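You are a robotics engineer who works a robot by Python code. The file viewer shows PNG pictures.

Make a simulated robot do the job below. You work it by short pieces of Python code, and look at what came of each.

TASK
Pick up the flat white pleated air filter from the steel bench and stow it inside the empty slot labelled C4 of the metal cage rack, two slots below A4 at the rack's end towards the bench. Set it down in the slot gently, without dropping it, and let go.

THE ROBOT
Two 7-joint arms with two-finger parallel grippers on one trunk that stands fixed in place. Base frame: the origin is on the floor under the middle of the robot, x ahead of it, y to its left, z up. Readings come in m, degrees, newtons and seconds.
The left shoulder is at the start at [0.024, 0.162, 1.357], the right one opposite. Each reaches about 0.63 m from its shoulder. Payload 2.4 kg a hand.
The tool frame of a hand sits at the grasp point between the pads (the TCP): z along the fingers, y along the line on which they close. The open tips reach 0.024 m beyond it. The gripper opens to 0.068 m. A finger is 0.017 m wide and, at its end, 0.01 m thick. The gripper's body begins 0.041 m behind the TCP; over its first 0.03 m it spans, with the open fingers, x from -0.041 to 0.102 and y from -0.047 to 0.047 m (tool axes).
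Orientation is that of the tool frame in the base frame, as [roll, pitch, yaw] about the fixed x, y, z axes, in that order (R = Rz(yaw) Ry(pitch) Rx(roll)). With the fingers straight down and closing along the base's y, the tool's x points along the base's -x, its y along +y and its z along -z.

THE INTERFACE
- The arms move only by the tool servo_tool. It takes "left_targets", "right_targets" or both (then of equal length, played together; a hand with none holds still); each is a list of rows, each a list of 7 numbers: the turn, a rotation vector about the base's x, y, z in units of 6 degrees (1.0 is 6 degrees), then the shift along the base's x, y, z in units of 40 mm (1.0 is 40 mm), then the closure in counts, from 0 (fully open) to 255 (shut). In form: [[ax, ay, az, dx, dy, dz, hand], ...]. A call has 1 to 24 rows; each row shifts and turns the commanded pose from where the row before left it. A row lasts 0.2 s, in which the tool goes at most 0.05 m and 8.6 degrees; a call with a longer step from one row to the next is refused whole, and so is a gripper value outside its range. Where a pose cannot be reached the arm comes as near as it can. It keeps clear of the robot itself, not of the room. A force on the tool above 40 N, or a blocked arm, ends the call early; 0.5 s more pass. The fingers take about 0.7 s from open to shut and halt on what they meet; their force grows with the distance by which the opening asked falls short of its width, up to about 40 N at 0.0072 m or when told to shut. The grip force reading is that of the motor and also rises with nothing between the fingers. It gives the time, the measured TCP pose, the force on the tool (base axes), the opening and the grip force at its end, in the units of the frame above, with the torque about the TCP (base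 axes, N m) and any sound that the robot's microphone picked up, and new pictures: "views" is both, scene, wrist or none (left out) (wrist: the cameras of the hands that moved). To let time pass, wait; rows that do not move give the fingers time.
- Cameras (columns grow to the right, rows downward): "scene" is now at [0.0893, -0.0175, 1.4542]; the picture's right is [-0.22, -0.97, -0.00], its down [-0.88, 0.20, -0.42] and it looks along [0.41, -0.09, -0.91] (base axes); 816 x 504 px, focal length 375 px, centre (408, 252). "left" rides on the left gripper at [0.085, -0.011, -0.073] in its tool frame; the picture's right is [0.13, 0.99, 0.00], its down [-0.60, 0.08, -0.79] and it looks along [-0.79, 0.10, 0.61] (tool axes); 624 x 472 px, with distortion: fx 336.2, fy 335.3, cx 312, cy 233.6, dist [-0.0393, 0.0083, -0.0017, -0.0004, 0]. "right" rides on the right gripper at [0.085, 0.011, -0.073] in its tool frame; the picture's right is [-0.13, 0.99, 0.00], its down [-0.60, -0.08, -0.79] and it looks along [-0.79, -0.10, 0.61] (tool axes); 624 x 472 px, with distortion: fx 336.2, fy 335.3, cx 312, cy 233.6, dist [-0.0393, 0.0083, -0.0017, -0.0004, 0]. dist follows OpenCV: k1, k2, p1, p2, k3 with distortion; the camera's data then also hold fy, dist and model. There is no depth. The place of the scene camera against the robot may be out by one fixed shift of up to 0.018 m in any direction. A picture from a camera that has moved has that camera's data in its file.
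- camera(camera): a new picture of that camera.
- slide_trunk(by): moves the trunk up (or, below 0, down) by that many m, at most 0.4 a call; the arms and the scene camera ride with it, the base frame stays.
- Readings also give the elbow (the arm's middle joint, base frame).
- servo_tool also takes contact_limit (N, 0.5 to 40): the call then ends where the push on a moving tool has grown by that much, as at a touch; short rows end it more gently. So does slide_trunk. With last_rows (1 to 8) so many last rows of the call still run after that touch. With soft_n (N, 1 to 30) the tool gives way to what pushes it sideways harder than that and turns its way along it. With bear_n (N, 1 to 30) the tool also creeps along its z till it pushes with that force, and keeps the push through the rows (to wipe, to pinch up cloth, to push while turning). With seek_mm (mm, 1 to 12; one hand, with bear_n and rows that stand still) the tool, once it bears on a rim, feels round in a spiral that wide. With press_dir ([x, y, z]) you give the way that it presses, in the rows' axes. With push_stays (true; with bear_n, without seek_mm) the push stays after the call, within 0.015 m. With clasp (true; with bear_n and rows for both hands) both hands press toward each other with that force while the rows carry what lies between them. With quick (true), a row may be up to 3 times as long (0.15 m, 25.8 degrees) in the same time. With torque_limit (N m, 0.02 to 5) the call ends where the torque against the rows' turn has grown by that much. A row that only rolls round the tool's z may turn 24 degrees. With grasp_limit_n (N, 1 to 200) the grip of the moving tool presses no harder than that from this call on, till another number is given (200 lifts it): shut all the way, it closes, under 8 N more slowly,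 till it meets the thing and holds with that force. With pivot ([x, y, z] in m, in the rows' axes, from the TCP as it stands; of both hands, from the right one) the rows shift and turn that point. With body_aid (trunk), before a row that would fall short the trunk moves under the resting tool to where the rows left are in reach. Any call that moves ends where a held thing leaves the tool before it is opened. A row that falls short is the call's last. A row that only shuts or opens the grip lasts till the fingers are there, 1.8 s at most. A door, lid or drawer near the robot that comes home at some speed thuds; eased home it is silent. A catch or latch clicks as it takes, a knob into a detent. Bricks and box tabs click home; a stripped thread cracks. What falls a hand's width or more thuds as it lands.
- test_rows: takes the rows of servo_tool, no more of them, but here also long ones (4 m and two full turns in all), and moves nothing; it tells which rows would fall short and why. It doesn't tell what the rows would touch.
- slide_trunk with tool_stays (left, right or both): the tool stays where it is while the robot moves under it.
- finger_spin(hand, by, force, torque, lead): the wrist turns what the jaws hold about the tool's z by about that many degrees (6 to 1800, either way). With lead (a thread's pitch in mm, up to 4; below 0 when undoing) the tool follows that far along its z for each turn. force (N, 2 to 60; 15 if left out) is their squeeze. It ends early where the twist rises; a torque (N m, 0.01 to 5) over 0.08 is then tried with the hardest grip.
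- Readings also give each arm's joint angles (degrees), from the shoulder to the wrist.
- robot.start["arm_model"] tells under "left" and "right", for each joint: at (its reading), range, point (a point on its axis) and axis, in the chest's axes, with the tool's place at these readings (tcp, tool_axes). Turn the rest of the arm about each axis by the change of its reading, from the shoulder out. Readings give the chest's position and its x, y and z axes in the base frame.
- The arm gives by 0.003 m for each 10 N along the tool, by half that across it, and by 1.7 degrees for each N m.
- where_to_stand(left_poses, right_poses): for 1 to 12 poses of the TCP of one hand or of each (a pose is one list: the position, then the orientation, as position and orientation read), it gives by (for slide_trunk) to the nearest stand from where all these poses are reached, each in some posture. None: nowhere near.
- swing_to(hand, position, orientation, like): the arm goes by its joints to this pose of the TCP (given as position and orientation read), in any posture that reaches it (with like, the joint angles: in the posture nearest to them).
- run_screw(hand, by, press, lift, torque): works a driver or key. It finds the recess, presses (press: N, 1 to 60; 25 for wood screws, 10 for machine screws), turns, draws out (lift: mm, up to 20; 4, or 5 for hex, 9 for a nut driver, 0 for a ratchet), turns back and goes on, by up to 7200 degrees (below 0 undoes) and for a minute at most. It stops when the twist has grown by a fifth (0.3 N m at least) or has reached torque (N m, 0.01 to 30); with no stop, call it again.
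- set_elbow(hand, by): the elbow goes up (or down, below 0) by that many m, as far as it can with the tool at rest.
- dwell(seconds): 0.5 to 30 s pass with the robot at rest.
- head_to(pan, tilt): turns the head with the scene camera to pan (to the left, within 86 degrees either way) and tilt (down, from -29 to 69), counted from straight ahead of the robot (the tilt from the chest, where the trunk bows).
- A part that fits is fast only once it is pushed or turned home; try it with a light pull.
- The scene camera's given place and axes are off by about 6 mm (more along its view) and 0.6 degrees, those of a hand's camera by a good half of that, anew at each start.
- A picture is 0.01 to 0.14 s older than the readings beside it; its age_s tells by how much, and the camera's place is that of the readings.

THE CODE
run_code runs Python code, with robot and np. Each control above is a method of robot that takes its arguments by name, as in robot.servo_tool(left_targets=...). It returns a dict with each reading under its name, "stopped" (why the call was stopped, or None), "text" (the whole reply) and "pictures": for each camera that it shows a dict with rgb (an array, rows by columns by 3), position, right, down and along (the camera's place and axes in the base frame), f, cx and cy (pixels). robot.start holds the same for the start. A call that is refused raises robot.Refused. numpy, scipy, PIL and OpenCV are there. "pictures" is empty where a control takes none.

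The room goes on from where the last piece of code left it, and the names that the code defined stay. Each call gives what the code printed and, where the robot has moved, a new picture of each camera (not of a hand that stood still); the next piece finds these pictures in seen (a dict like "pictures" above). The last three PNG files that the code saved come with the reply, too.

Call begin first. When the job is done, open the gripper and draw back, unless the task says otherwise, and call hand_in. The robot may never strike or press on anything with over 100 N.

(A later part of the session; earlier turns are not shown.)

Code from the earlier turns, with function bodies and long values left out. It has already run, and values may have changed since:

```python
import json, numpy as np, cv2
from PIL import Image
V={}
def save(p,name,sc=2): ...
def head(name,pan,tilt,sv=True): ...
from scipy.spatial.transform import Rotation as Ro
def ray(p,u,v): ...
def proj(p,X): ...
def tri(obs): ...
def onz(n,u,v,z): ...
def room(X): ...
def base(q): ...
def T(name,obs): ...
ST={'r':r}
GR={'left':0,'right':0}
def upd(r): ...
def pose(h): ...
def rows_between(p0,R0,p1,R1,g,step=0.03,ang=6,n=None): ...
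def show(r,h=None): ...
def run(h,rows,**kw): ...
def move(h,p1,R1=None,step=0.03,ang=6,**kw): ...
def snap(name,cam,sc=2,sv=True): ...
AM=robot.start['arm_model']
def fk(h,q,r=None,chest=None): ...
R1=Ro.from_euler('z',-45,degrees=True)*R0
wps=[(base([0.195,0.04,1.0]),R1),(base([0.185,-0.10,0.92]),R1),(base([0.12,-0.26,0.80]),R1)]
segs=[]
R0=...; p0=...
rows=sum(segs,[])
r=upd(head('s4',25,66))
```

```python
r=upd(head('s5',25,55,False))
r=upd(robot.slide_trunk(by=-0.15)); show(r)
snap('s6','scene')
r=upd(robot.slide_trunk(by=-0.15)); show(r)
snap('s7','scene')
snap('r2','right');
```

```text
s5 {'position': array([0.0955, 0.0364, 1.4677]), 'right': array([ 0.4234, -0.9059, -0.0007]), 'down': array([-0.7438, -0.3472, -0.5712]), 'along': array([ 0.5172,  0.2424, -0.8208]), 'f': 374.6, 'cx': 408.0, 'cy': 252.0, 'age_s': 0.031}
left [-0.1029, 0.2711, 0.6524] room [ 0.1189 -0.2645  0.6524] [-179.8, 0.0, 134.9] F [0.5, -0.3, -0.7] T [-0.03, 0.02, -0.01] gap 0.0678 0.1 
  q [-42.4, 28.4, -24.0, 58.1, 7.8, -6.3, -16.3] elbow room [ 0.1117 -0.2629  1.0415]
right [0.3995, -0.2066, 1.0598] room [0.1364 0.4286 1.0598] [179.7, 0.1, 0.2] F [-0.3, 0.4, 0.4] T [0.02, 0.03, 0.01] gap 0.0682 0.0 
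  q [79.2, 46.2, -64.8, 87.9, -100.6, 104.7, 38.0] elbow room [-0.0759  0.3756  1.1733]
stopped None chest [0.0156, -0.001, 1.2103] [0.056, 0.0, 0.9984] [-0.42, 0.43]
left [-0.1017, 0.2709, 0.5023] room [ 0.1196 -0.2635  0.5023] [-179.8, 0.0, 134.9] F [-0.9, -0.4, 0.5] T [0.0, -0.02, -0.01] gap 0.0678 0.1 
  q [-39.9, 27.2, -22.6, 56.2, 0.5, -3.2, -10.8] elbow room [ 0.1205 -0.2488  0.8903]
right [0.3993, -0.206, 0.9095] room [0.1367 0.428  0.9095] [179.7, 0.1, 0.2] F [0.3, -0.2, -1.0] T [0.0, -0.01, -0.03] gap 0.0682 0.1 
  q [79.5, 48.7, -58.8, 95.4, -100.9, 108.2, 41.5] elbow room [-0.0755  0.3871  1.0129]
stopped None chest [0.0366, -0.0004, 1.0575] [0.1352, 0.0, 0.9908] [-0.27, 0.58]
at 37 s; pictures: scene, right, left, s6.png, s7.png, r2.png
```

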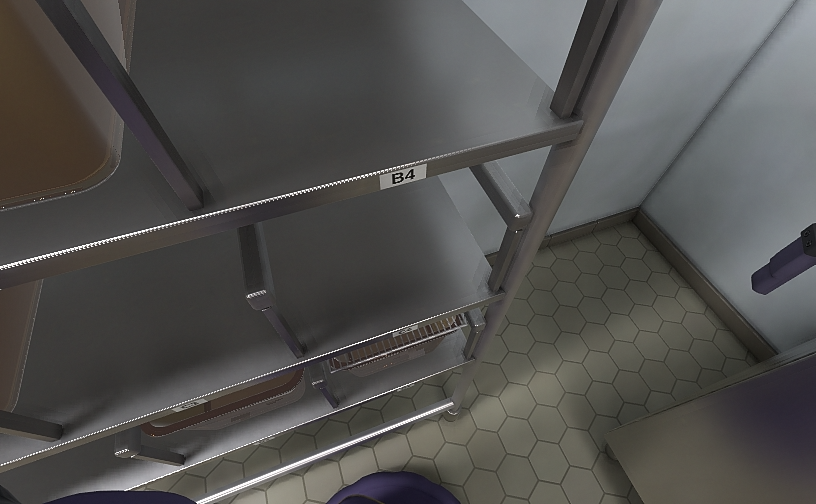

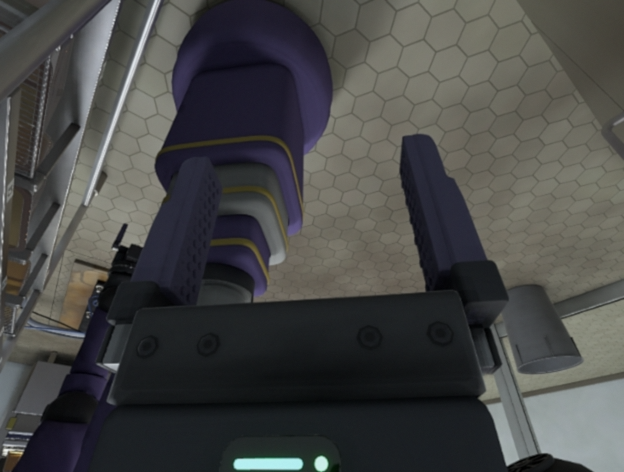

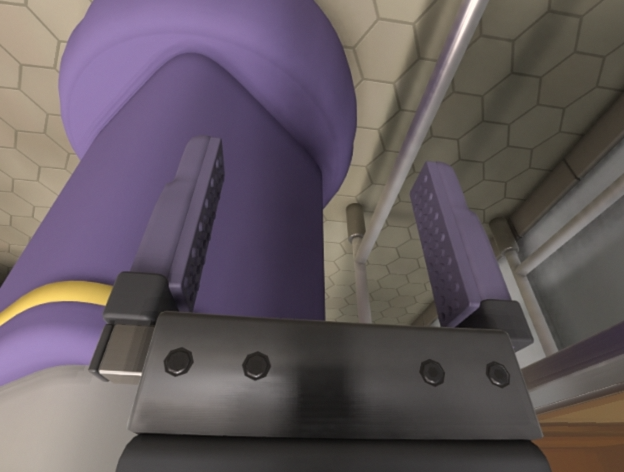

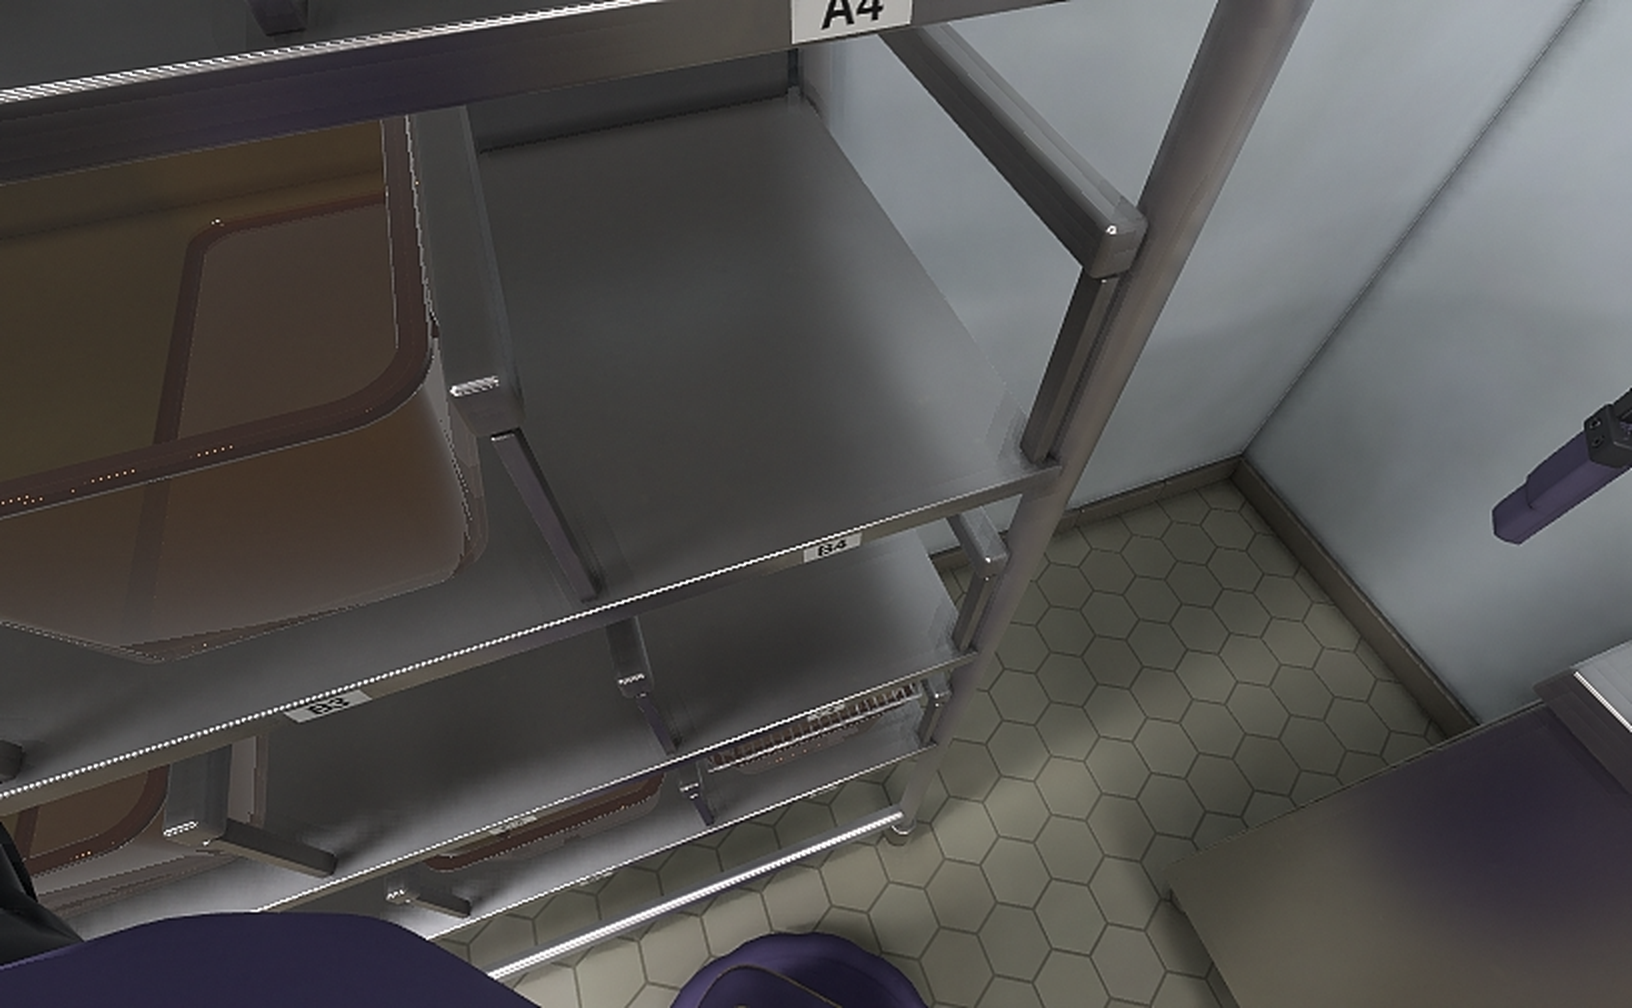

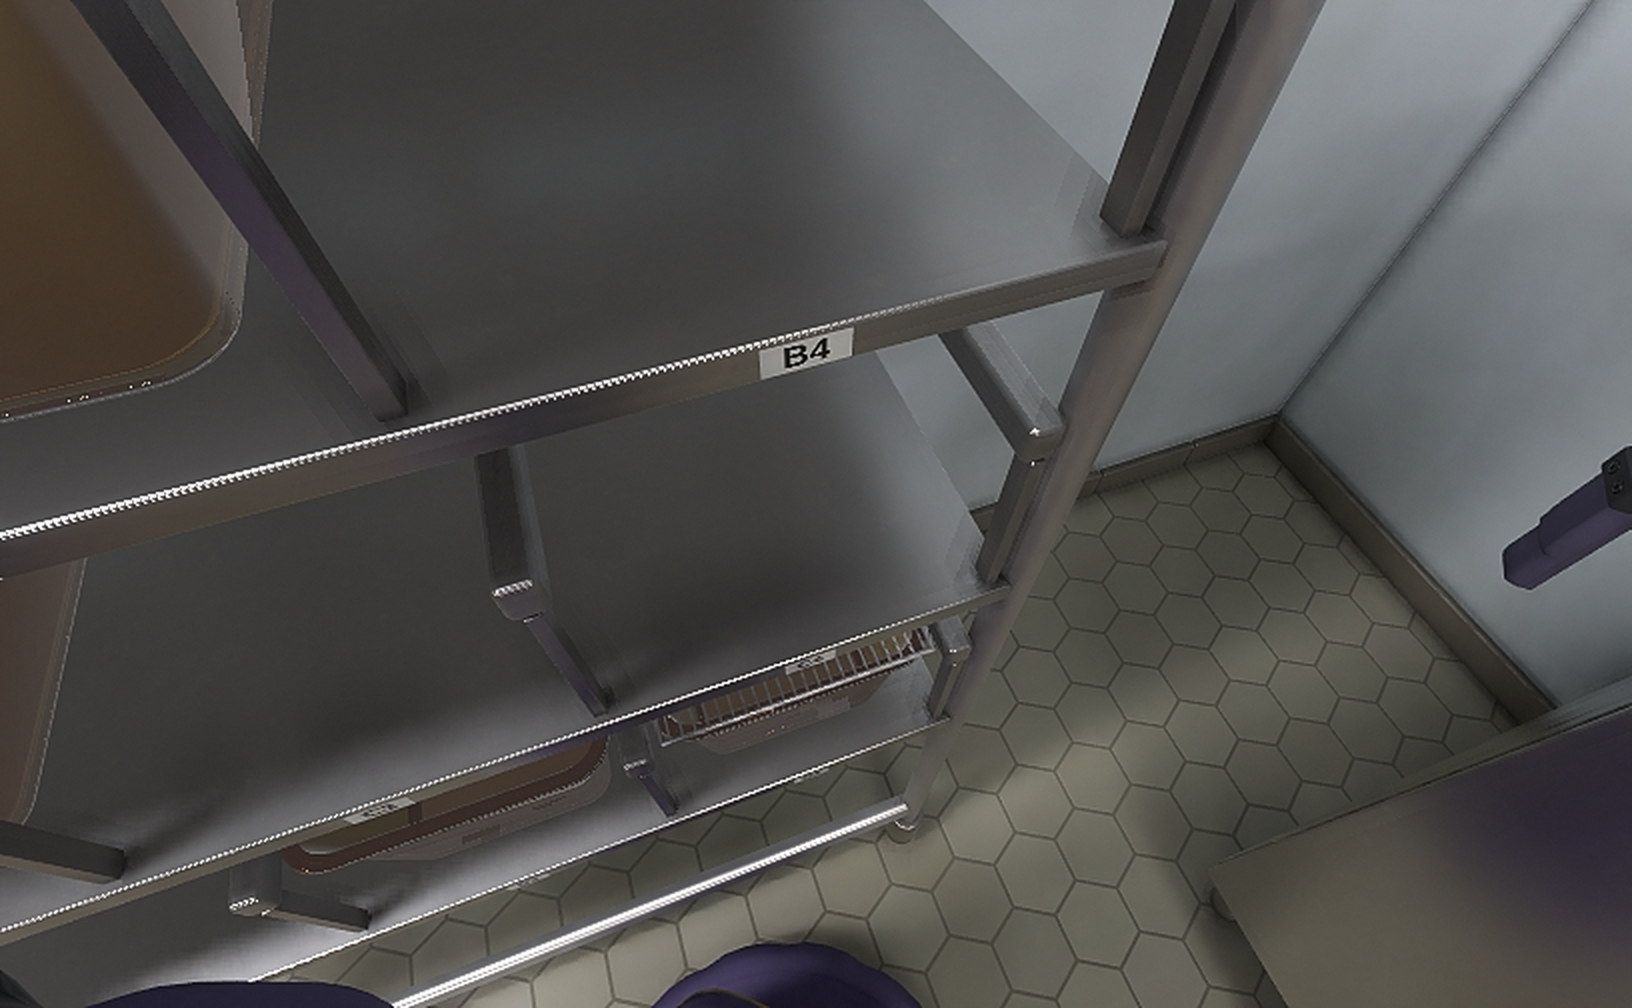

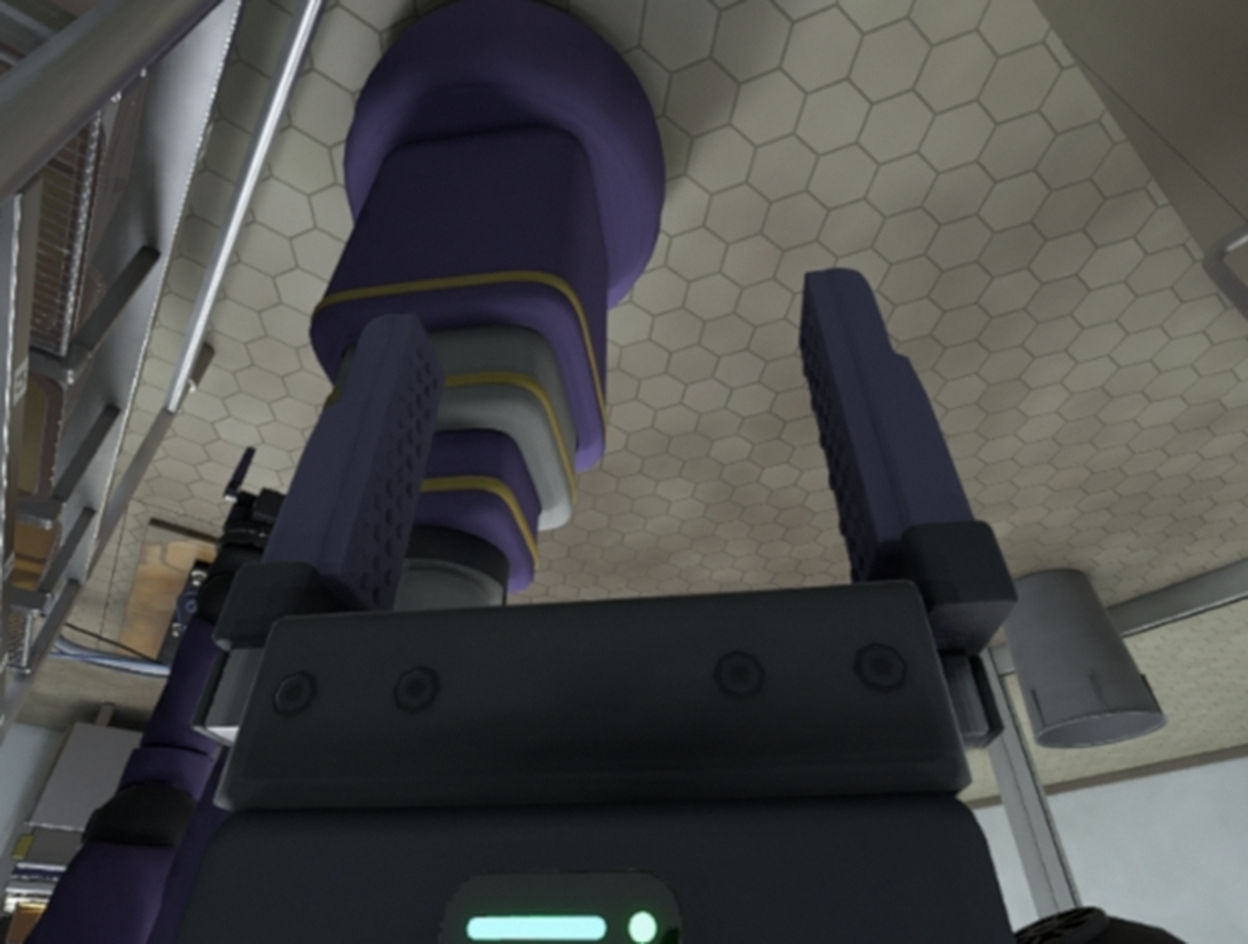

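```python
def T2(name,obs): return T(name,[(n,u/2,v/2) for n,u,v in obs])
T2('B corner',[('s4',1010,405),('s6',1060,464),('s7',1167,242),('s1',1104,790)])
T2('C corner',[('s4',950,536),('s6',978,651),('s7',1009,587)])
T2('B4 lab',[('s4',835,472),('s6',832,547),('s7',806,353)])
T2('C4 lab',[('s6',826,712),('s7',810,662)])
T2('B div foot',[('s4',662,511),('s6',590,599),('s7',395,418)])
T2('C div foot',[('s4',711,611),('s6',671,751),('s7',602,713)])
T2('C div rail',[('s4',685,567),('s6',631,682),('s7',513,588)])
T2('C r rail',[('s4',959,470),('s6',988,561),('s7',1035,432)])
T2('B r post foot',[('s4',992,405),('s6',1036,461),('s7',1126,236)])
T2('C r post foot',[('s4',940,534),('s6',961,649),('s7',988,584)])
for nm,uv in dict(divL=(383,420),divR=(407,416),divRb=(405,385),rpL=(1117,237),rpLb=(1100,213),rpR=(1140,233),e1=(0,537),e2=(1160,243),side=(925,0)).items():
    print(nm,room(onz('s7',uv[0]/2,uv[1]/2,1.005)))
print('back',room(onz('s6',240,76,1.005)),room(onz('s6',400,48,1.005)))
# column
def onx(n,u,v,x):
    o,d=ray(V[n],u,v);return o+d*(x-o[0])/d[0]
T2('low purple corner',[('r1',570,122),('r2',552,275)])
for n,uv in [('r2',(470,483)),('r2',(505,490)),('r2',(536,568)),('r2',(500,378)),('r2',(505,590)),('r1',(480,390)),('r1',(490,600)),('r1',(395,600))]:
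    print(n,uv,[onx(n,uv[0]/2,uv[1]/2,x) for x in(0.07,0.0,-0.07)])
```

```text
B corner [0.3819 0.0231 1.0091] room [0.2864 0.2537 1.0091] [[0.2, 1.2], [-0.1, -0.1], [-3.0, -1.1], [1.4, -0.2]]
C corner [0.3845 0.0238 0.7613] room [0.2888 0.2551 0.7613] [[0.7, 0.1], [-0.4, 0.5], [-0.6, -0.7]]
B4 lab [0.2898 0.1127 1.0007] room [0.2846 0.1252 1.0007] [[0.5, 0.2], [-0.1, -0.4], [-0.8, 0.3]]
C4 lab [0.2922 0.1141 0.7513] room [0.2874 0.1259 0.7513] [[0.1, -0.0], [-0.1, 0.0]]
B div foot [0.2121 0.2016 1.0082] room [0.2925 0.0074 1.0082] [[-0.3, 0.8], [-0.1, -0.6], [1.2, -0.7]]
C div foot [0.2144 0.204  0.7606] room [0.2959 0.0074 0.7606] [[-0.6, 0.9], [0.6, -0.2], [0.4, -1.2]]
C div rail [0.2093 0.1998 0.9125] room [0.2893 0.0067 0.9125] [[0.2, -0.4], [0.3, -0.2], [-0.9, 1.0]]
C r rail [0.3779 0.0401 0.9045] room [0.2956 0.2388 0.9045] [[-0.2, 0.4], [0.4, -0.7], [-0.2, 0.3]]
B r post foot [0.3779 0.0348 1.0098] room [0.2918 0.2426 1.0098] [[0.2, 0.1], [0.2, 0.0], [-0.8, -0.2]]
C r post foot [0.3855 0.0355 0.753 ] room [0.2977 0.2476 0.753 ] [[-0.2, -0.1], [0.5, 0.2], [-0.3, -0.1]]
divL [0.2961 0.0022 1.005 ]
divR [0.2954 0.0087 1.005 ]
divRb [0.3082 0.0087 1.005 ]
rpL [0.2972 0.2451 1.005 ]
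rpLb [0.3113 0.2472 1.005 ]
rpR [0.2964 0.2539 1.005 ]
e1 [ 0.2881 -0.0907  1.005 ]
e2 [0.2893 0.2572 1.005 ]
side [0.4922 0.2615 1.005 ]
back [ 0.7032 -0.0035  1.005 ] [0.6987 0.2531 1.005 ]
low purple corner [ 0.1119 -0.1073  0.4661] room [0.0033 0.155  0.4661] [[-1.0, -0.2], [1.4, 0.2]]
r2 (470, 483) [array([ 0.07  , -0.0412,  0.6667]), array([ 0.    , -0.0118,  0.6134]), array([-0.07  ,  0.0175,  0.5601])]
r2 (505, 490) [array([ 0.07  , -0.0709,  0.6763]), array([ 0.    , -0.0466,  0.6247]), array([-0.07  , -0.0222,  0.573 ])]
r2 (536, 568) [array([ 0.07  , -0.1011,  0.748 ]), array([ 0.    , -0.0818,  0.7084]), array([-0.07  , -0.0626,  0.6688])]
r2 (500, 378) [array([ 0.07  , -0.0532,  0.5505]), array([-0.    , -0.0259,  0.4777]), array([-0.07  ,  0.0015,  0.4048])]
r2 (505, 590) [array([ 0.07  , -0.0799,  0.7641]), array([ 0.    , -0.0571,  0.7272]), array([-0.07  , -0.0342,  0.6904])]
r1 (480, 390) [array([ 0.07  , -0.038 ,  0.8629]), array([-0.    , -0.0077,  0.7924]), array([-0.07  ,  0.0226,  0.7219])]
r1 (490, 600) [array([ 0.07  , -0.0718,  1.0708]), array([ 0.    , -0.0471,  1.0352]), array([-0.07  , -0.0225,  0.9997])]
r1 (395, 600) [array([ 0.07  , -0.0008,  1.0664]), array([0.    , 0.0357, 1.0302]), array([-0.07  ,  0.0723,  0.9939])]
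at 37 s; pictures: none, as the robot has not moved
```

```python
from scipy.optimize import least_squares
CH={1.358:dict(c=[0.008,-0.001,1.3576],p=0.0187),1.21:dict(c=[0.0156,-0.001,1.2103],p=0.056),1.058:dict(c=[0.0366,0,1.0575],p=0.1352)}
def fake(zc):
    ks=sorted(CH); x=np.interp(zc,ks,[CH[k]['c'][0] for k in ks]); p=np.interp(zc,ks,[CH[k]['p'] for k in ks])
    return {'chest position':[x,0,zc],'chest axes':Ro.from_euler('y',p).as_matrix().T}
def Rtool(yaw,pitch=0,roll=0):
    # fingers along heading yaw (deg from base x), pitch>0 nose down; tool y down, tool x to the right
    R0=Ro.from_matrix(np.array([[0,-1,0],[0,0,-1],[1,0,0.]]).T)
    return Ro.from_euler('z',yaw,degrees=True)*Ro.from_euler('y',pitch,degrees=True)*Ro.from_euler('x',roll,degrees=True)*R0
def ik(h,p,R,q0,r=None,w=2e-5):
    lo,hi=np.array(AM[h]['range']).T
    def f(q):
        pp,RR,pts=fk(h,q,r)
        return np.r_[pp-p,0.2*Ro.from_matrix(RR@R.as_matrix().T).as_rotvec(),w*(q-q0)]
    s_=least_squares(f,np.clip(q0,lo+3,hi-3),bounds=(lo+2,hi-2))
    return s_.x,np.linalg.norm(s_.fun[:6])
rng=np.random.default_rng(0)
def sols(h,p,R,r,n=14):
    lo,hi=np.array(AM[h]['range']).T;out=[]
    for i in range(n):
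        q,e=ik(h,p,R,rng.uniform(lo*0.7,hi*0.7),r)
        if e<2e-3: out.append(q)
    out.sort(key=lambda q:q[2])
    for q in out: print('  ',np.round(q),'elbow',fk(h,q,r)[2][3],room(fk(h,q,r)[2][3]))
for nm,p,R,zc in [('pre',base([-0.115,0.45,0.905]),Rtool(-45),1.25),('grasp',base([-0.115,0.52,0.905]),Rtool(-45),1.25),('mid',base([0.095,0.18,0.80]),Rtool(60),1.1),('end',base([0.27,0.126,0.78]),Rtool(45),1.1)]:
    print(nm);sols('right',p,R,fake(zc))
poses=[list(p)+list(R.as_euler('xyz',degrees=True)) for p,R in [(base([0.095,0.18,0.80]),Rtool(60)),(base([0.18,0.14,0.80]),Rtool(50)),(base([0.27,0.126,0.78]),Rtool(45))]]
print(robot.where_to_stand(right_poses=poses)['text'])
```

```text
pre
   [ -7.  55. -53.  84. -59. -86.  53.] elbow [ 0.0193 -0.3437  1.0938] [-0.2294  0.2566  1.0938]
   [ -8.  54. -51.  84. -61. -85.  52.] elbow [ 0.0161 -0.3424  1.0925] [-0.2307  0.2535  1.0925]
   [-13.  51. -43.  84. -65. -82.  50.] elbow [ 0.0042 -0.3364  1.0873] [-0.2349  0.2409  1.0873]
   [ -25.   14.   13.   84. -110.  -40.   48.] elbow [-0.0531 -0.223   1.0323] [-0.1952  0.1202  1.0323]
   [ -21.    5.   24.   84.   52.   31. -123.] elbow [-0.0455 -0.1909  1.0229] [-0.1672  0.1028  1.0229]
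   [ -21.    4.   25.   84. -130.  -30.   58.] elbow [-0.0444 -0.1879  1.0222] [-0.1643  0.1015  1.0222]
   [ -8. -13.  51.  84. -19.  24. -72.] elbow [ 0.0019 -0.1273  1.013 ] [-0.0886  0.0914  1.013 ]
   [ -5. -15.  56.  84. -31.  25. -63.] elbow [ 0.0125 -0.1199  1.0132] [-0.076   0.0937  1.0132]
   [ -2. -17.  61.  84. -40.  27. -57.] elbow [ 0.0226 -0.1141  1.0138] [-0.0647  0.0966  1.0138]
   [ 24. -21.  99.  84. -84.  51. -38.] elbow [ 0.1087 -0.0994  1.0311] [0.0066 0.1471 1.0311]
   [ 33. -18. 113.  84.  86. -61. 143.] elbow [ 0.1387 -0.1081  1.0422] [0.0216 0.1746 1.0422]
   [  50.   -6.  142.   84. -116.   82.  -43.] elbow [ 0.1905 -0.1532  1.0716] [0.0264 0.243  1.0716]
grasp
   [  44.   54. -123.   69.  -25.  -90.   77.] elbow [ 0.122  -0.3422  1.1221] [-0.1557  0.3283  1.1221]
   [ 19.  57. -80.  69. -46. -81.  64.] elbow [ 0.0754 -0.3481  1.1061] [-0.1928  0.2994  1.1061]
   [   1.   52.  -48.   69.  119.   71. -124.] elbow [ 0.0426 -0.3381  1.0878] [-0.209   0.2692  1.0878]
   [ -8.  44. -26.  69. -74. -61.  52.] elbow [ 0.0194 -0.3194  1.0692] [-0.2122  0.2396  1.0692]
   [  -6.    8.   33.   69.   32.   24. -108.] elbow [ 0.0182 -0.2103  1.0145] [-0.1358  0.1616  1.0145]
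   [  -4.    6.   38.   69.   19.   23. -100.] elbow [ 0.0248 -0.2009  1.0125] [-0.1245  0.1596  1.0125]
   [ -1.   3.  43.  69.   6.  22. -91.] elbow [ 0.0319 -0.1924  1.0112] [-0.1135  0.1586  1.0112]
   [  9.  -5.  64.  69. -45.  27. -57.] elbow [ 0.0688 -0.1647  1.0125] [-0.0678  0.1651  1.0125]
   [ 18.  -8.  79.  69. -68.  35. -46.] elbow [ 0.0989 -0.1544  1.0196] [-0.0392  0.1791  1.0196]
   [ 21.  -8.  85.  69. -74.  38. -44.] elbow [ 0.1092 -0.1529  1.023 ] [-0.0309  0.1853  1.023 ]
   [ 25.  -8.  91.  69.  99. -42. 137.] elbow [ 0.1214 -0.1524  1.0278] [-0.0219  0.1936  1.0278]
mid
   [  11.   60.  -81.  109. -140.  -41.   72.] elbow [ 0.0626 -0.3541  0.9565] [-0.2061  0.2947  0.9565]
   [  -8.   55.  -56.  109. -161.  -35.   89.] elbow [ 0.0227 -0.3457  0.9466] [-0.2284  0.2605  0.9466]
   [-17.  51. -43. 109.   3.  33. -77.] elbow [-0.0014 -0.335   0.9397] [-0.2379  0.2359  0.9397]
   [-18.  50. -41. 109.  -1.  33. -75.] elbow [-0.0059 -0.3324  0.9384] [-0.2392  0.2309  0.9384]
   [-27.  41. -26. 109. -24.  36. -55.] elbow [-0.0373 -0.3084  0.928 ] [-0.2444  0.1917  0.928 ]
   [-30.  36. -20. 109. -35.  39. -47.] elbow [-0.0507 -0.2935  0.9229] [-0.2434  0.1716  0.9229]
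   [-30.  34. -19. 109. 143. -40. 136.] elbow [-0.0543 -0.2888  0.9215] [-0.2426  0.1658  0.9215]
   [-34.  14.  -0. 109. -65.  58. -26.] elbow [-0.0844 -0.2167  0.9045] [-0.2129  0.0935  0.9045]
end
   [  50.   12. -123.   87.  -70.  -67.   35.] elbow [ 0.1994 -0.1882  0.9153] [0.0079 0.2741 0.9153]
   [  39.   16. -108.   87.  -80.  -55.   32.] elbow [ 0.1686 -0.205   0.8964] [-0.0258  0.2642  0.8964]
   [ 25.  18. -88.  87. -94. -40.  31.] elbow [ 0.1221 -0.212   0.8762] [-0.0635  0.2362  0.8762]
   [  13.   16.  -71.   87. -111.  -28.   36.] elbow [ 0.081  -0.2043  0.8647] [-0.0872  0.2018  0.8647]
   [  11.   16.  -68.   87. -114.  -26.   37.] elbow [ 0.0749 -0.2021  0.8634] [-0.09    0.1959  0.8634]
   [  11.   16.  -68.   87. -115.  -26.   38.] elbow [ 0.074  -0.2018  0.8633] [-0.0903  0.195   0.8633]
   [  -3.    7.  -47.   87.    8.   14. -101.] elbow [ 0.0237 -0.17    0.8593] [-0.1035  0.137   0.8593]
   [ -5.   5. -43.  87.  -7.  14. -88.] elbow [ 0.0162 -0.1626  0.86  ] [-0.1035  0.1264  0.86  ]
   [ -5.   5. -43.  87.  -7.  14. -88.] elbow [ 0.0162 -0.1626  0.86  ] [-0.1035  0.1264  0.86  ]
   [ -7.   3. -41.  87. 162. -15. 101.] elbow [ 0.0108 -0.1565  0.8607] [-0.1031  0.1183  0.8607]
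   [ -9.   1. -37.  87. 148. -16. 113.] elbow [ 0.0037 -0.1477  0.8622] [-0.1018  0.107   0.8622]
   [-12.  -4. -31.  87. 128. -21. 127.] elbow [-0.0075 -0.1301  0.8661] [-0.0973  0.0867  0.8661]
   [-18. -18. -15.  87. -80.  35. -39.] elbow [-0.0235 -0.0809  0.8826] [-0.0738  0.0406  0.8826]
   [-19. -21. -12.  87.  96. -38. 142.] elbow [-0.0244 -0.0711  0.8868] [-0.0675  0.0331  0.8868]
by: 0.0
at 37 s; pictures: scene
```

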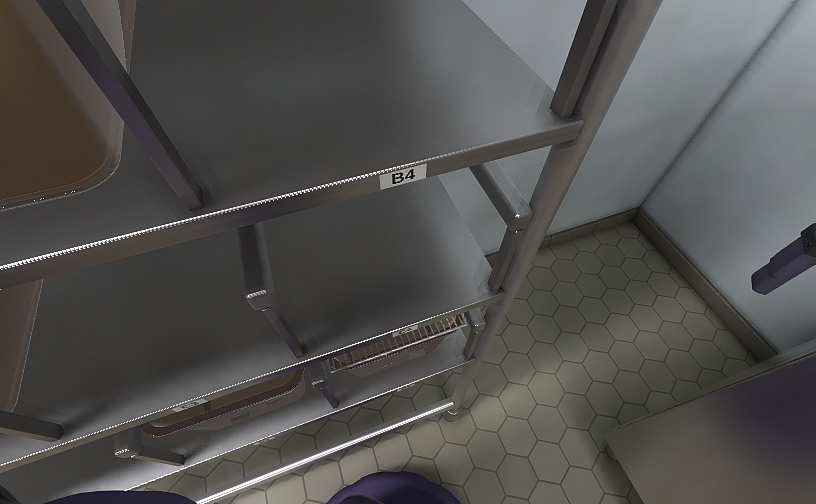

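```python
r=upd(robot.slide_trunk(by=0.19)); show(r)
HP=np.array([[0,0.044,0.024],[0,-0.044,0.024],[-0.041,0.047,-0.041],[-0.041,-0.047,-0.041],[0.11,0.03,-0.05],[0.11,-0.03,-0.05],[0.11,0,-0.1]])
def simq(h,q1,n=10):
    q0=np.array(ST['r'][h+'_joint angles'])
    for t in np.linspace(0,1,n+1):
        p,R,pts=fk(h,q0+(q1-q0)*t)
        P=np.array([room(p+R@x) for x in HP])
        print(round(t,1),'tcp',room(p),'min',P.min(0),'max',P.max(0),'wr',room(pts[5]),'el',room(pts[3]))
pt=base([0.10,0.40,1.03]);Rt=Rtool(15)
sols('right',pt,Rt,None)
q1,e=ik('right',pt,Rt,np.array([10,55,-60,110,-100,-50,45.]));print(q1,e)
simq('right',q1)
```

```text
left [-0.1014, 0.2707, 0.6923] room [ 0.1197 -0.2631  0.6923] [-179.8, 0.0, 134.9] F [0.3, 0.0, -0.2] T [0.0, 0.01, 0.01] gap 0.0678 0.0 
  q [-44.0, 30.0, -25.1, 61.4, 2.5, -8.2, -9.2] elbow room [ 0.1181 -0.2691  1.0794]
right [0.4005, -0.2056, 1.0986] room [0.1378 0.4286 1.0986] [179.9, -0.1, 0.2] F [-0.6, -0.6, 0.2] T [0.03, -0.01, 0.04] gap 0.0682 0.0 
  q [76.7, 44.9, -60.9, 86.9, -102.7, 106.8, 37.0] elbow room [-0.0714  0.3729  1.2103]
stopped None chest [0.0135, 0.0011, 1.2449] [0.044, 0.0001, 0.999] [-0.46, 0.39]
   [  66.   73. -120.  117.  -72.  -60.   51.] elbow [ 0.1064 -0.3811  1.1914] [-0.1942  0.3447  1.1914]
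   [  32.   74.  -81.  117.  104.   50. -133.] elbow [ 0.0762 -0.3831  1.1692] [-0.217   0.3248  1.1692]
   [  14.   73.  -60.  117.  102.   45. -134.] elbow [ 0.0607 -0.3812  1.1564] [-0.2266  0.3124  1.1564]
   [-19.  49. -11. 117. -88. -16.  39.] elbow [-0.005  -0.3383  1.0872] [-0.2427  0.2357  1.0872]
   [ -21.   36.    0.  117. -145.   -1.   88.] elbow [-0.0234 -0.2988  1.0555] [-0.2278  0.1947  1.0555]
   [-21.  35.   0. 117.  34.   1. -91.] elbow [-0.0234 -0.2987  1.0555] [-0.2278  0.1947  1.0555]
   [-21.  35.   0. 117.  14.   1. -71.] elbow [-0.0236 -0.2978  1.0549] [-0.2273  0.1939  1.0549]
   [-21.  35.   1. 117. -18.   1. -40.] elbow [-0.024  -0.2966  1.0541] [-0.2267  0.1928  1.0541]
   [-21.  35.   1. 117. -27.   1. -32.] elbow [-0.024  -0.2962  1.0538] [-0.2265  0.1925  1.0538]
   [-21.  35.   1. 117. 146.  -1. 155.] elbow [-0.0241 -0.2959  1.0536] [-0.2263  0.1922  1.0536]
   [-21.  34.   1. 117. -53.   1.  -5.] elbow [-0.0245 -0.2945  1.0527] [-0.2255  0.1909  1.0527]
   [-21.  30.   4. 117. -84.   6.  23.] elbow [-0.0274 -0.2798  1.044 ] [-0.2172  0.1785  1.044 ]
   [ -17.   12.   15.  117.   85.  -25. -156.] elbow [-0.0254 -0.2162  1.0172] [-0.1708  0.1349  1.0172]
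[ 10.7454  71.9684 -56.174  116.59   -78.5419 -43.4904  45.3613] 7.932288771580502e-06
0.0 tcp [0.1361 0.4246 1.1   ] min [0.0739 0.3622 1.0759] max [0.2353 0.5231 1.2004] wr [0.136  0.4238 1.266 ] el [-0.0716  0.3701  1.2071]
0.1 tcp [0.1566 0.4141 1.0671] min [0.0877 0.3544 1.0359] max [0.244  0.5165 1.1754] wr [0.1248 0.4235 1.2298] el [-0.0866  0.3674  1.1895]
0.2 tcp [0.1735 0.4016 1.0428] min [0.1003 0.3448 1.0052] max [0.2454 0.5092 1.1536] wr [0.1113 0.4202 1.1957] el [-0.1026  0.3632  1.1743]
0.3 tcp [0.1858 0.3897 1.0266] min [0.1112 0.3355 0.9841] max [0.239  0.5023 1.1341] wr [0.0958 0.414  1.1639] el [-0.1193  0.3576  1.1619]
0.4 tcp [0.193  0.3801 1.0174] min [0.1196 0.328  0.9714] max [0.2345 0.4966 1.1163] wr [0.0785 0.4052 1.1349] el [-0.1365  0.3511  1.1524]
0.5 tcp [0.1943 0.3743 1.0138] min [0.1249 0.3234 0.9658] max [0.2354 0.4924 1.0996] wr [0.0597 0.3943 1.109 ] el [-0.1537  0.3439  1.1458]
0.6 tcp [0.1893 0.373  1.0143] min [0.1177 0.3224 0.9656] max [0.2286 0.4894 1.0881] wr [0.0399 0.3813 1.0863] el [-0.1706  0.3364  1.1421]
0.7 tcp [0.1774 0.376  1.0172] min [0.0826 0.3248 0.9689] max [0.2137 0.4867 1.0814] wr [0.0193 0.3668 1.067 ] el [-0.1869  0.3289  1.1412]
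0.8 tcp [0.1585 0.3825 1.0213] min [0.0436 0.33   0.9741] max [0.1905 0.4834 1.0742] wr [-0.0018  0.351   1.0512] el [-0.2022  0.3217  1.143 ]
0.9 tcp [0.1326 0.3911 1.0257] min [0.0019 0.3369 0.9795] max [0.1593 0.4783 1.073 ] wr [-0.0229  0.3343  1.0389] el [-0.2162  0.3152  1.1472]
1.0 tcp [0.1  0.4  1.03] min [-0.0416  0.344   0.983 ] max [0.1208 0.4703 1.077 ] wr [-0.0438  0.317   1.03  ] el [-0.2286  0.3094  1.1534]
at 40 s; pictures: scene, right, left
```

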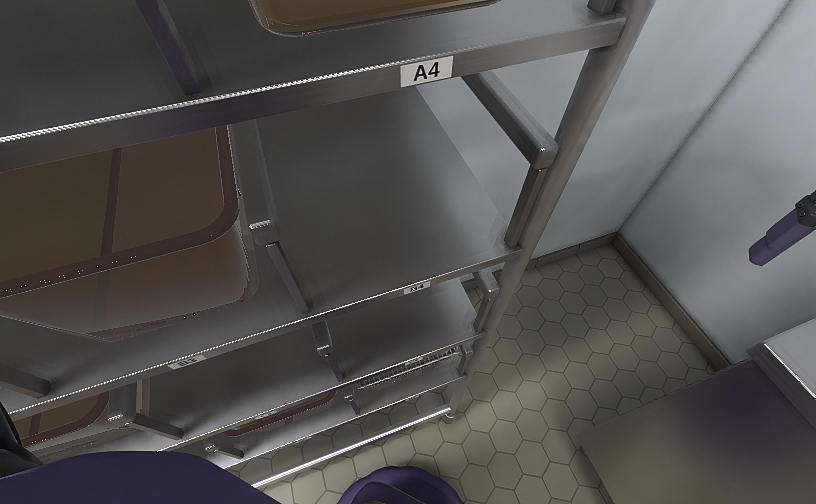

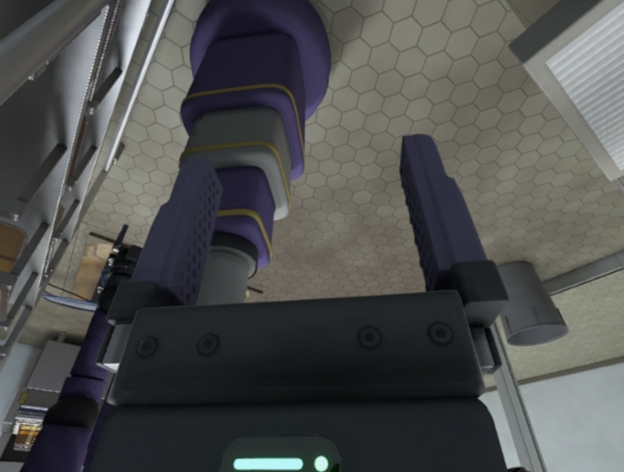

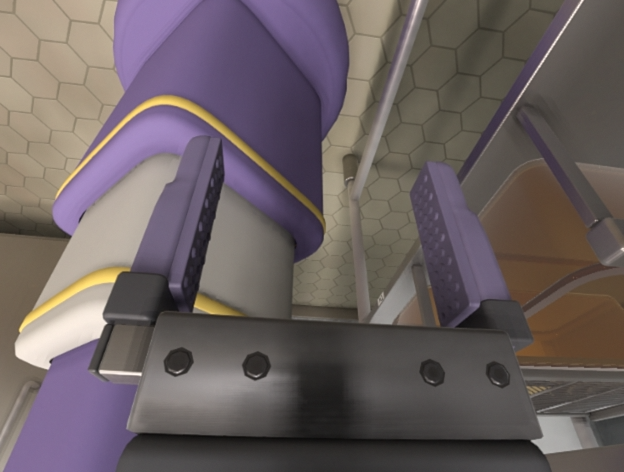

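```python
V['r3']=seen['right']
r=upd(robot.swing_to(hand='right',position=list(map(float,pt)),orientation=list(map(float,Rt.as_euler('xyz',degrees=True))),like=list(map(float,q1)))); show(r,'right')
r=upd(head('s8',-45,45))
p=snap('r4','right',sv=False)
Image.fromarray(np.rot90(p['rgb'],1)).resize((944,1248),Image.LANCZOS).save('r4.png')
```

```text
right [0.3525, -0.2119, 1.0303] room [0.0994 0.3991 1.0303] [-89.9, 0.1, -75.1] F [0.1, -0.1, -0.3] T [-0.01, 0.0, 0.0] gap 0.0682 0.0 
  q [8.2, 71.2, -53.8, 117.2, -78.6, -43.4, 44.1] elbow room [-0.2296  0.3099  1.1526]
stopped None chest [0.011, -0.0007, 1.2465] [0.0421, -0.0003, 0.9991] [-0.46, 0.39]
s8 {'position': array([ 0.0946, -0.0699,  1.3736]), 'right': array([-0.7058, -0.7084,  0.0003]), 'down': array([-0.5013,  0.4992, -0.7068]), 'along': array([ 0.5005, -0.499 , -0.7075]), 'f': 374.6, 'cx': 408.0, 'cy': 252.0, 'age_s': 0.044}
at 45 s; pictures: scene, right, s8.png, r4.png
```

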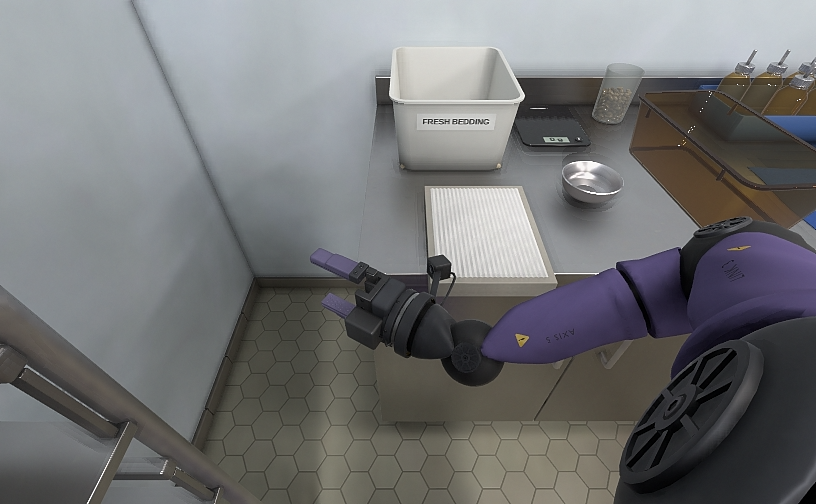

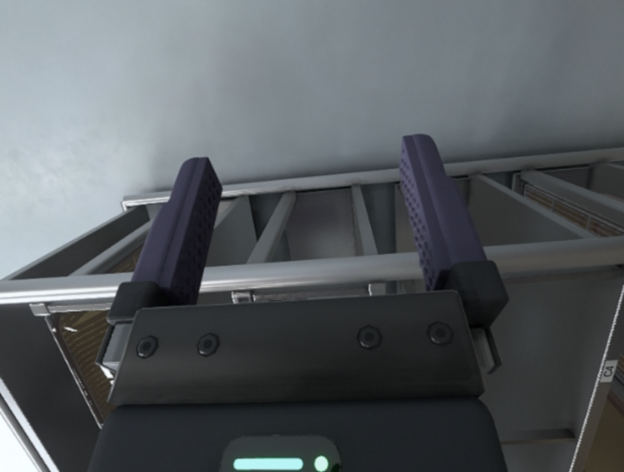

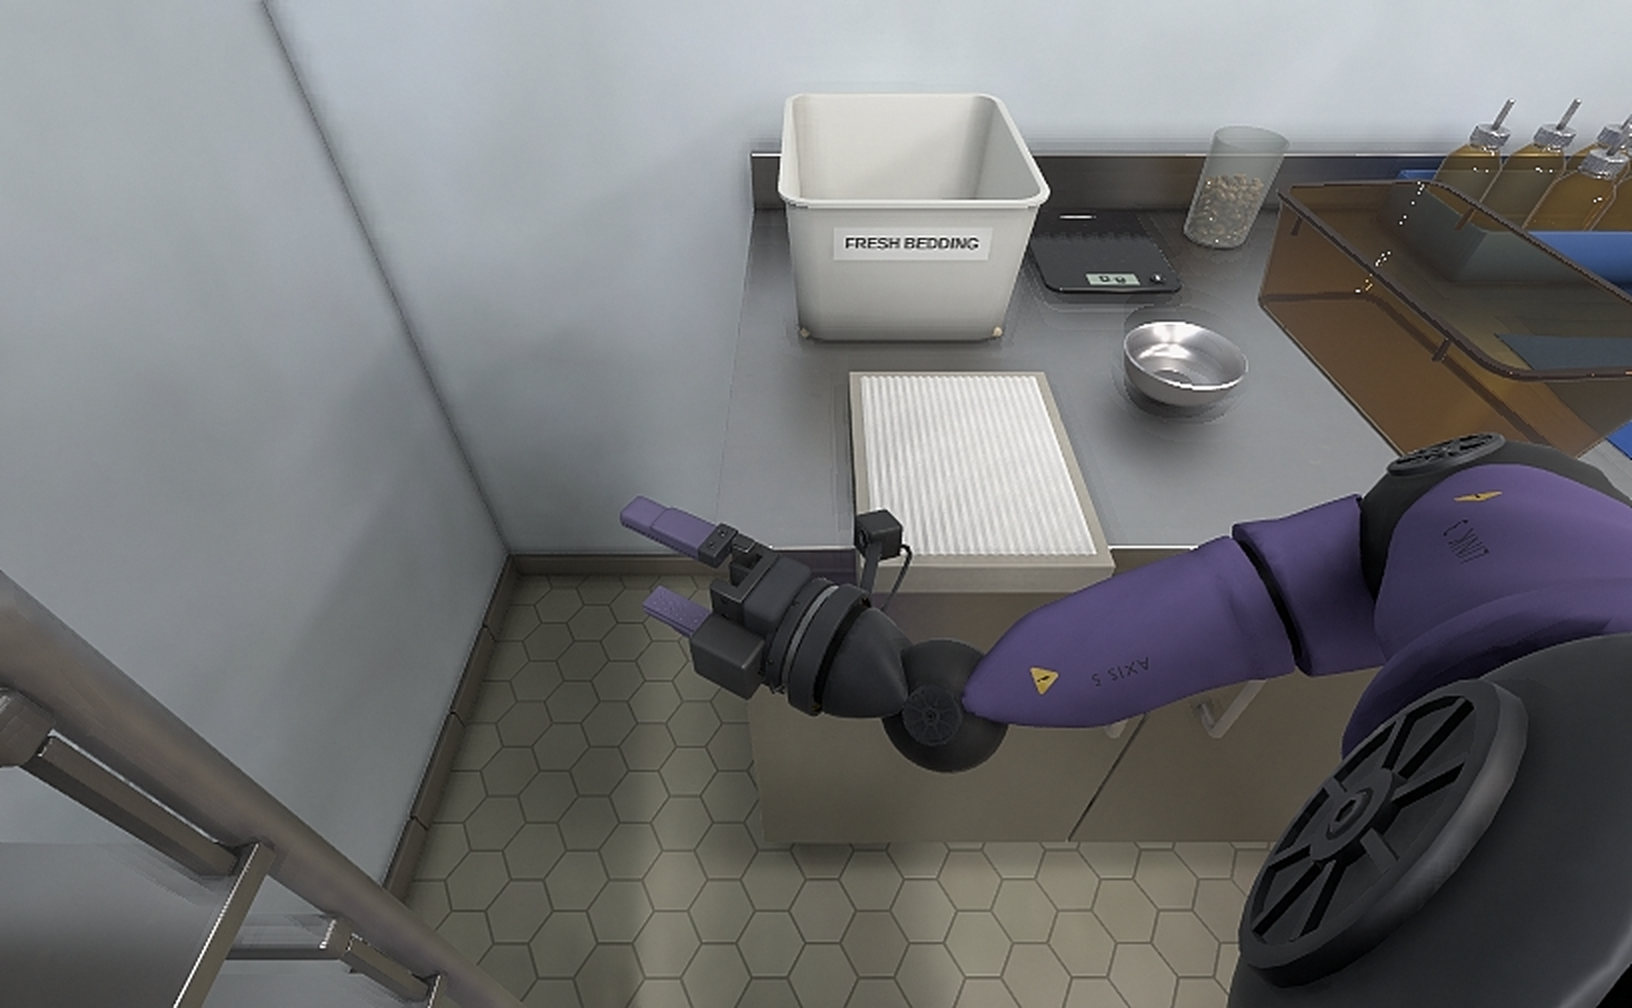

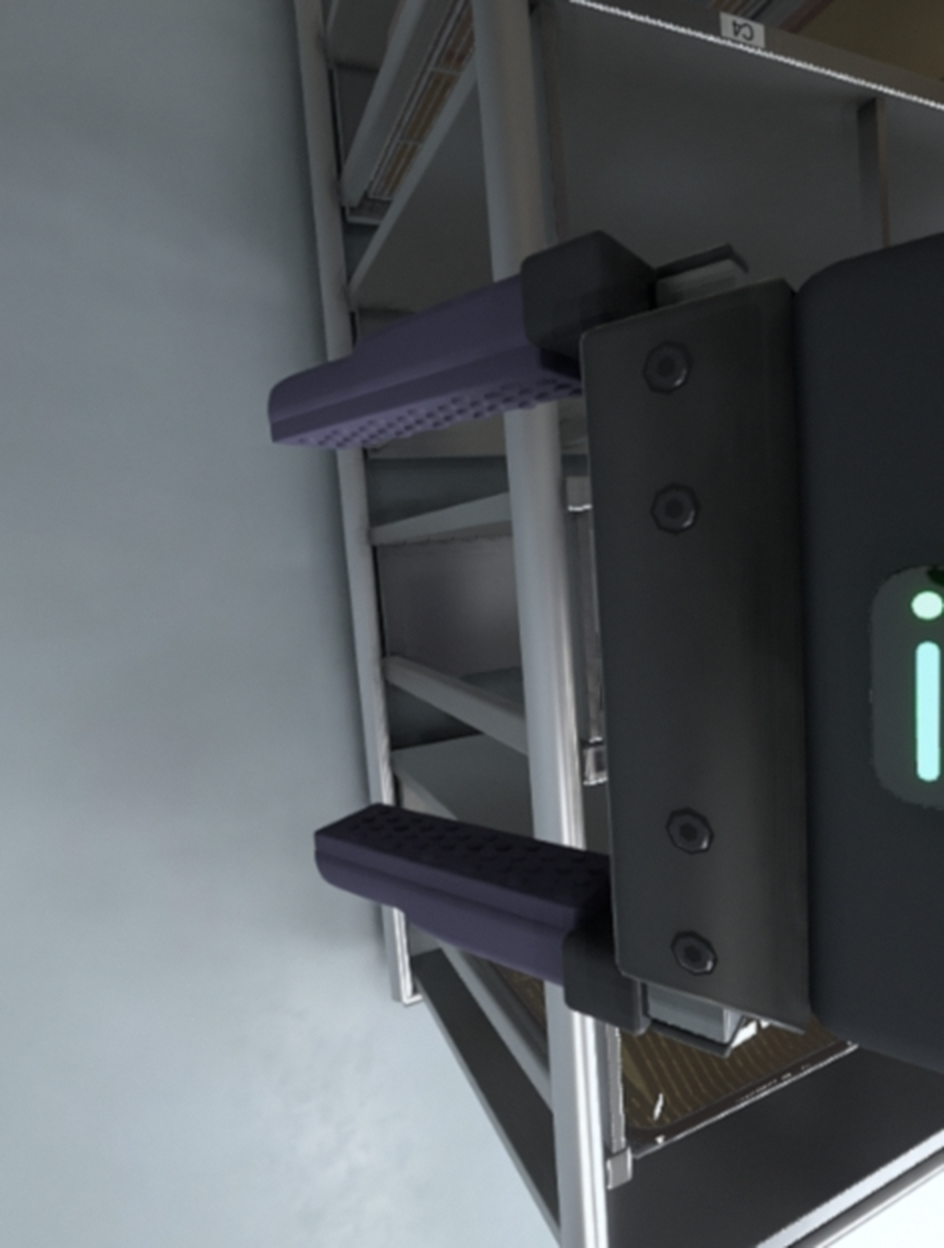

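```python
T2('FL',[('s8',849,373),('s2',840,373),('s0',1253,220),('r0',124,252)])
T2('FR',[('s8',1044,373),('s2',1018,373),('s0',1472,309)])
T2('NRt',[('s8',1114,567),('s2',1069,563),('s0',1400,540),('r1',1123,238)])
T2('NRb',[('s8',1107,590),('s2',1062,583),('s0',1374,554)])
T2('NLt',[('s2',847,562),('s0',1153,420),('r1',953,17),('r3',1046,128),('s4',1468,724)])
T2('NLb',[('s2',847,583),('s0',1140,439),('r3',1018,88),('s4',1452,730)])
T('C4 lab',[('s6',413,356),('s7',405,331),('r4',609,371)])
T('C div foot',[('s6',335.5,375.5),('s7',301,356.5),('r4',574,436)])
print(room(onz('s8',590,274,0.895)))
```

```text
FL [ 0.5132 -0.5311  0.936 ] room [-0.0127  0.7384  0.936 ] [[-0.9, 0.1], [-0.6, 1.2], [0.8, 0.9], [-2.4, 2.3]]
FR [ 0.3863 -0.6917  0.9192] room [-0.2159  0.7622  0.9192] [[-1.1, 0.3], [-0.1, 0.1], [1.7, 0.2]]
NRt [ 0.2013 -0.5092  0.9144] room [-0.2177  0.5024  0.9144] [[-1.2, 1.0], [-0.6, 0.8], [0.3, 0.3], [3.1, 1.1]]
NRb [ 0.1972 -0.4992  0.8989] room [-0.2135  0.4924  0.8989] [[-1.3, 0.4], [-0.4, 0.0], [2.1, 0.6]]
NLt [ 0.3443 -0.364   0.9113] room [-0.014   0.5009  0.9113] [[-1.2, 2.8], [-1.6, 2.1], [-0.7, -0.7], [1.3, -0.8], [8.9, 0.2]]
NLb [ 0.345  -0.3664  0.8804] room [-0.0151  0.5031  0.8804] [[-1.1, 0.7], [-1.1, 1.1], [3.9, 0.3], [1.6, 0.3]]
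C4 lab [0.2935 0.1149 0.7445] room [0.2888 0.1263 0.7445] [[-0.1, 0.5], [-0.1, 1.1], [-1.6, -1.8]]
C div foot [0.2149 0.2073 0.7514] room [0.2986 0.0054 0.7514] [[-0.2, 0.4], [0.2, 0.0], [-0.3, -0.5]]
[-0.2924  0.542   0.895 ]
at 45 s; pictures: none, as the robot has not moved
```

```python
p0,R0=pose('right')
pg=base([-0.115,0.43,0.90]);Rg=Rtool(-45)
rows=rows_between(p0,R0,pg,Rg,0,step=0.02,ang=5)
print(len(rows),robot.test_rows(right_targets=rows)['text'])
r=run('right',rows);show(r,'right')
def wsnap(name):
    p=snap(name,'right',sv=False)
    Image.fromarray(np.rot90(p['rgb'],-1)).resize((944,1248),Image.LANCZOS).save(name+'.png')
def wuv(x,y):  # rotated 2x image -> original px
    return (y+0.5)/2-0.5, 471-((x+0.5)/2-0.5)
wsnap('r5'); snap('s9','scene');
```

```text
13 every row is in reach
right [0.2248, -0.3862, 0.8977] room [-0.1141  0.432   0.8977] [-90.4, 0.0, -135.1] F [-0.7, -0.3, 1.6] T [0.02, -0.01, -0.01] gap 0.0682 0.1 
  q [-10.6, 52.5, -51.3, 86.2, -62.1, -88.3, 51.5] elbow room [-0.2338  0.2489  1.0828]
stopped None chest [0.0111, 0.0002, 1.2484] [0.0414, -0.0005, 0.9991] [-0.46, 0.39]
["right joints allow a turn about the tool's z of: [120.0, -230.0]"]
at 49 s; pictures: scene, right, r5.png, s9.png
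```

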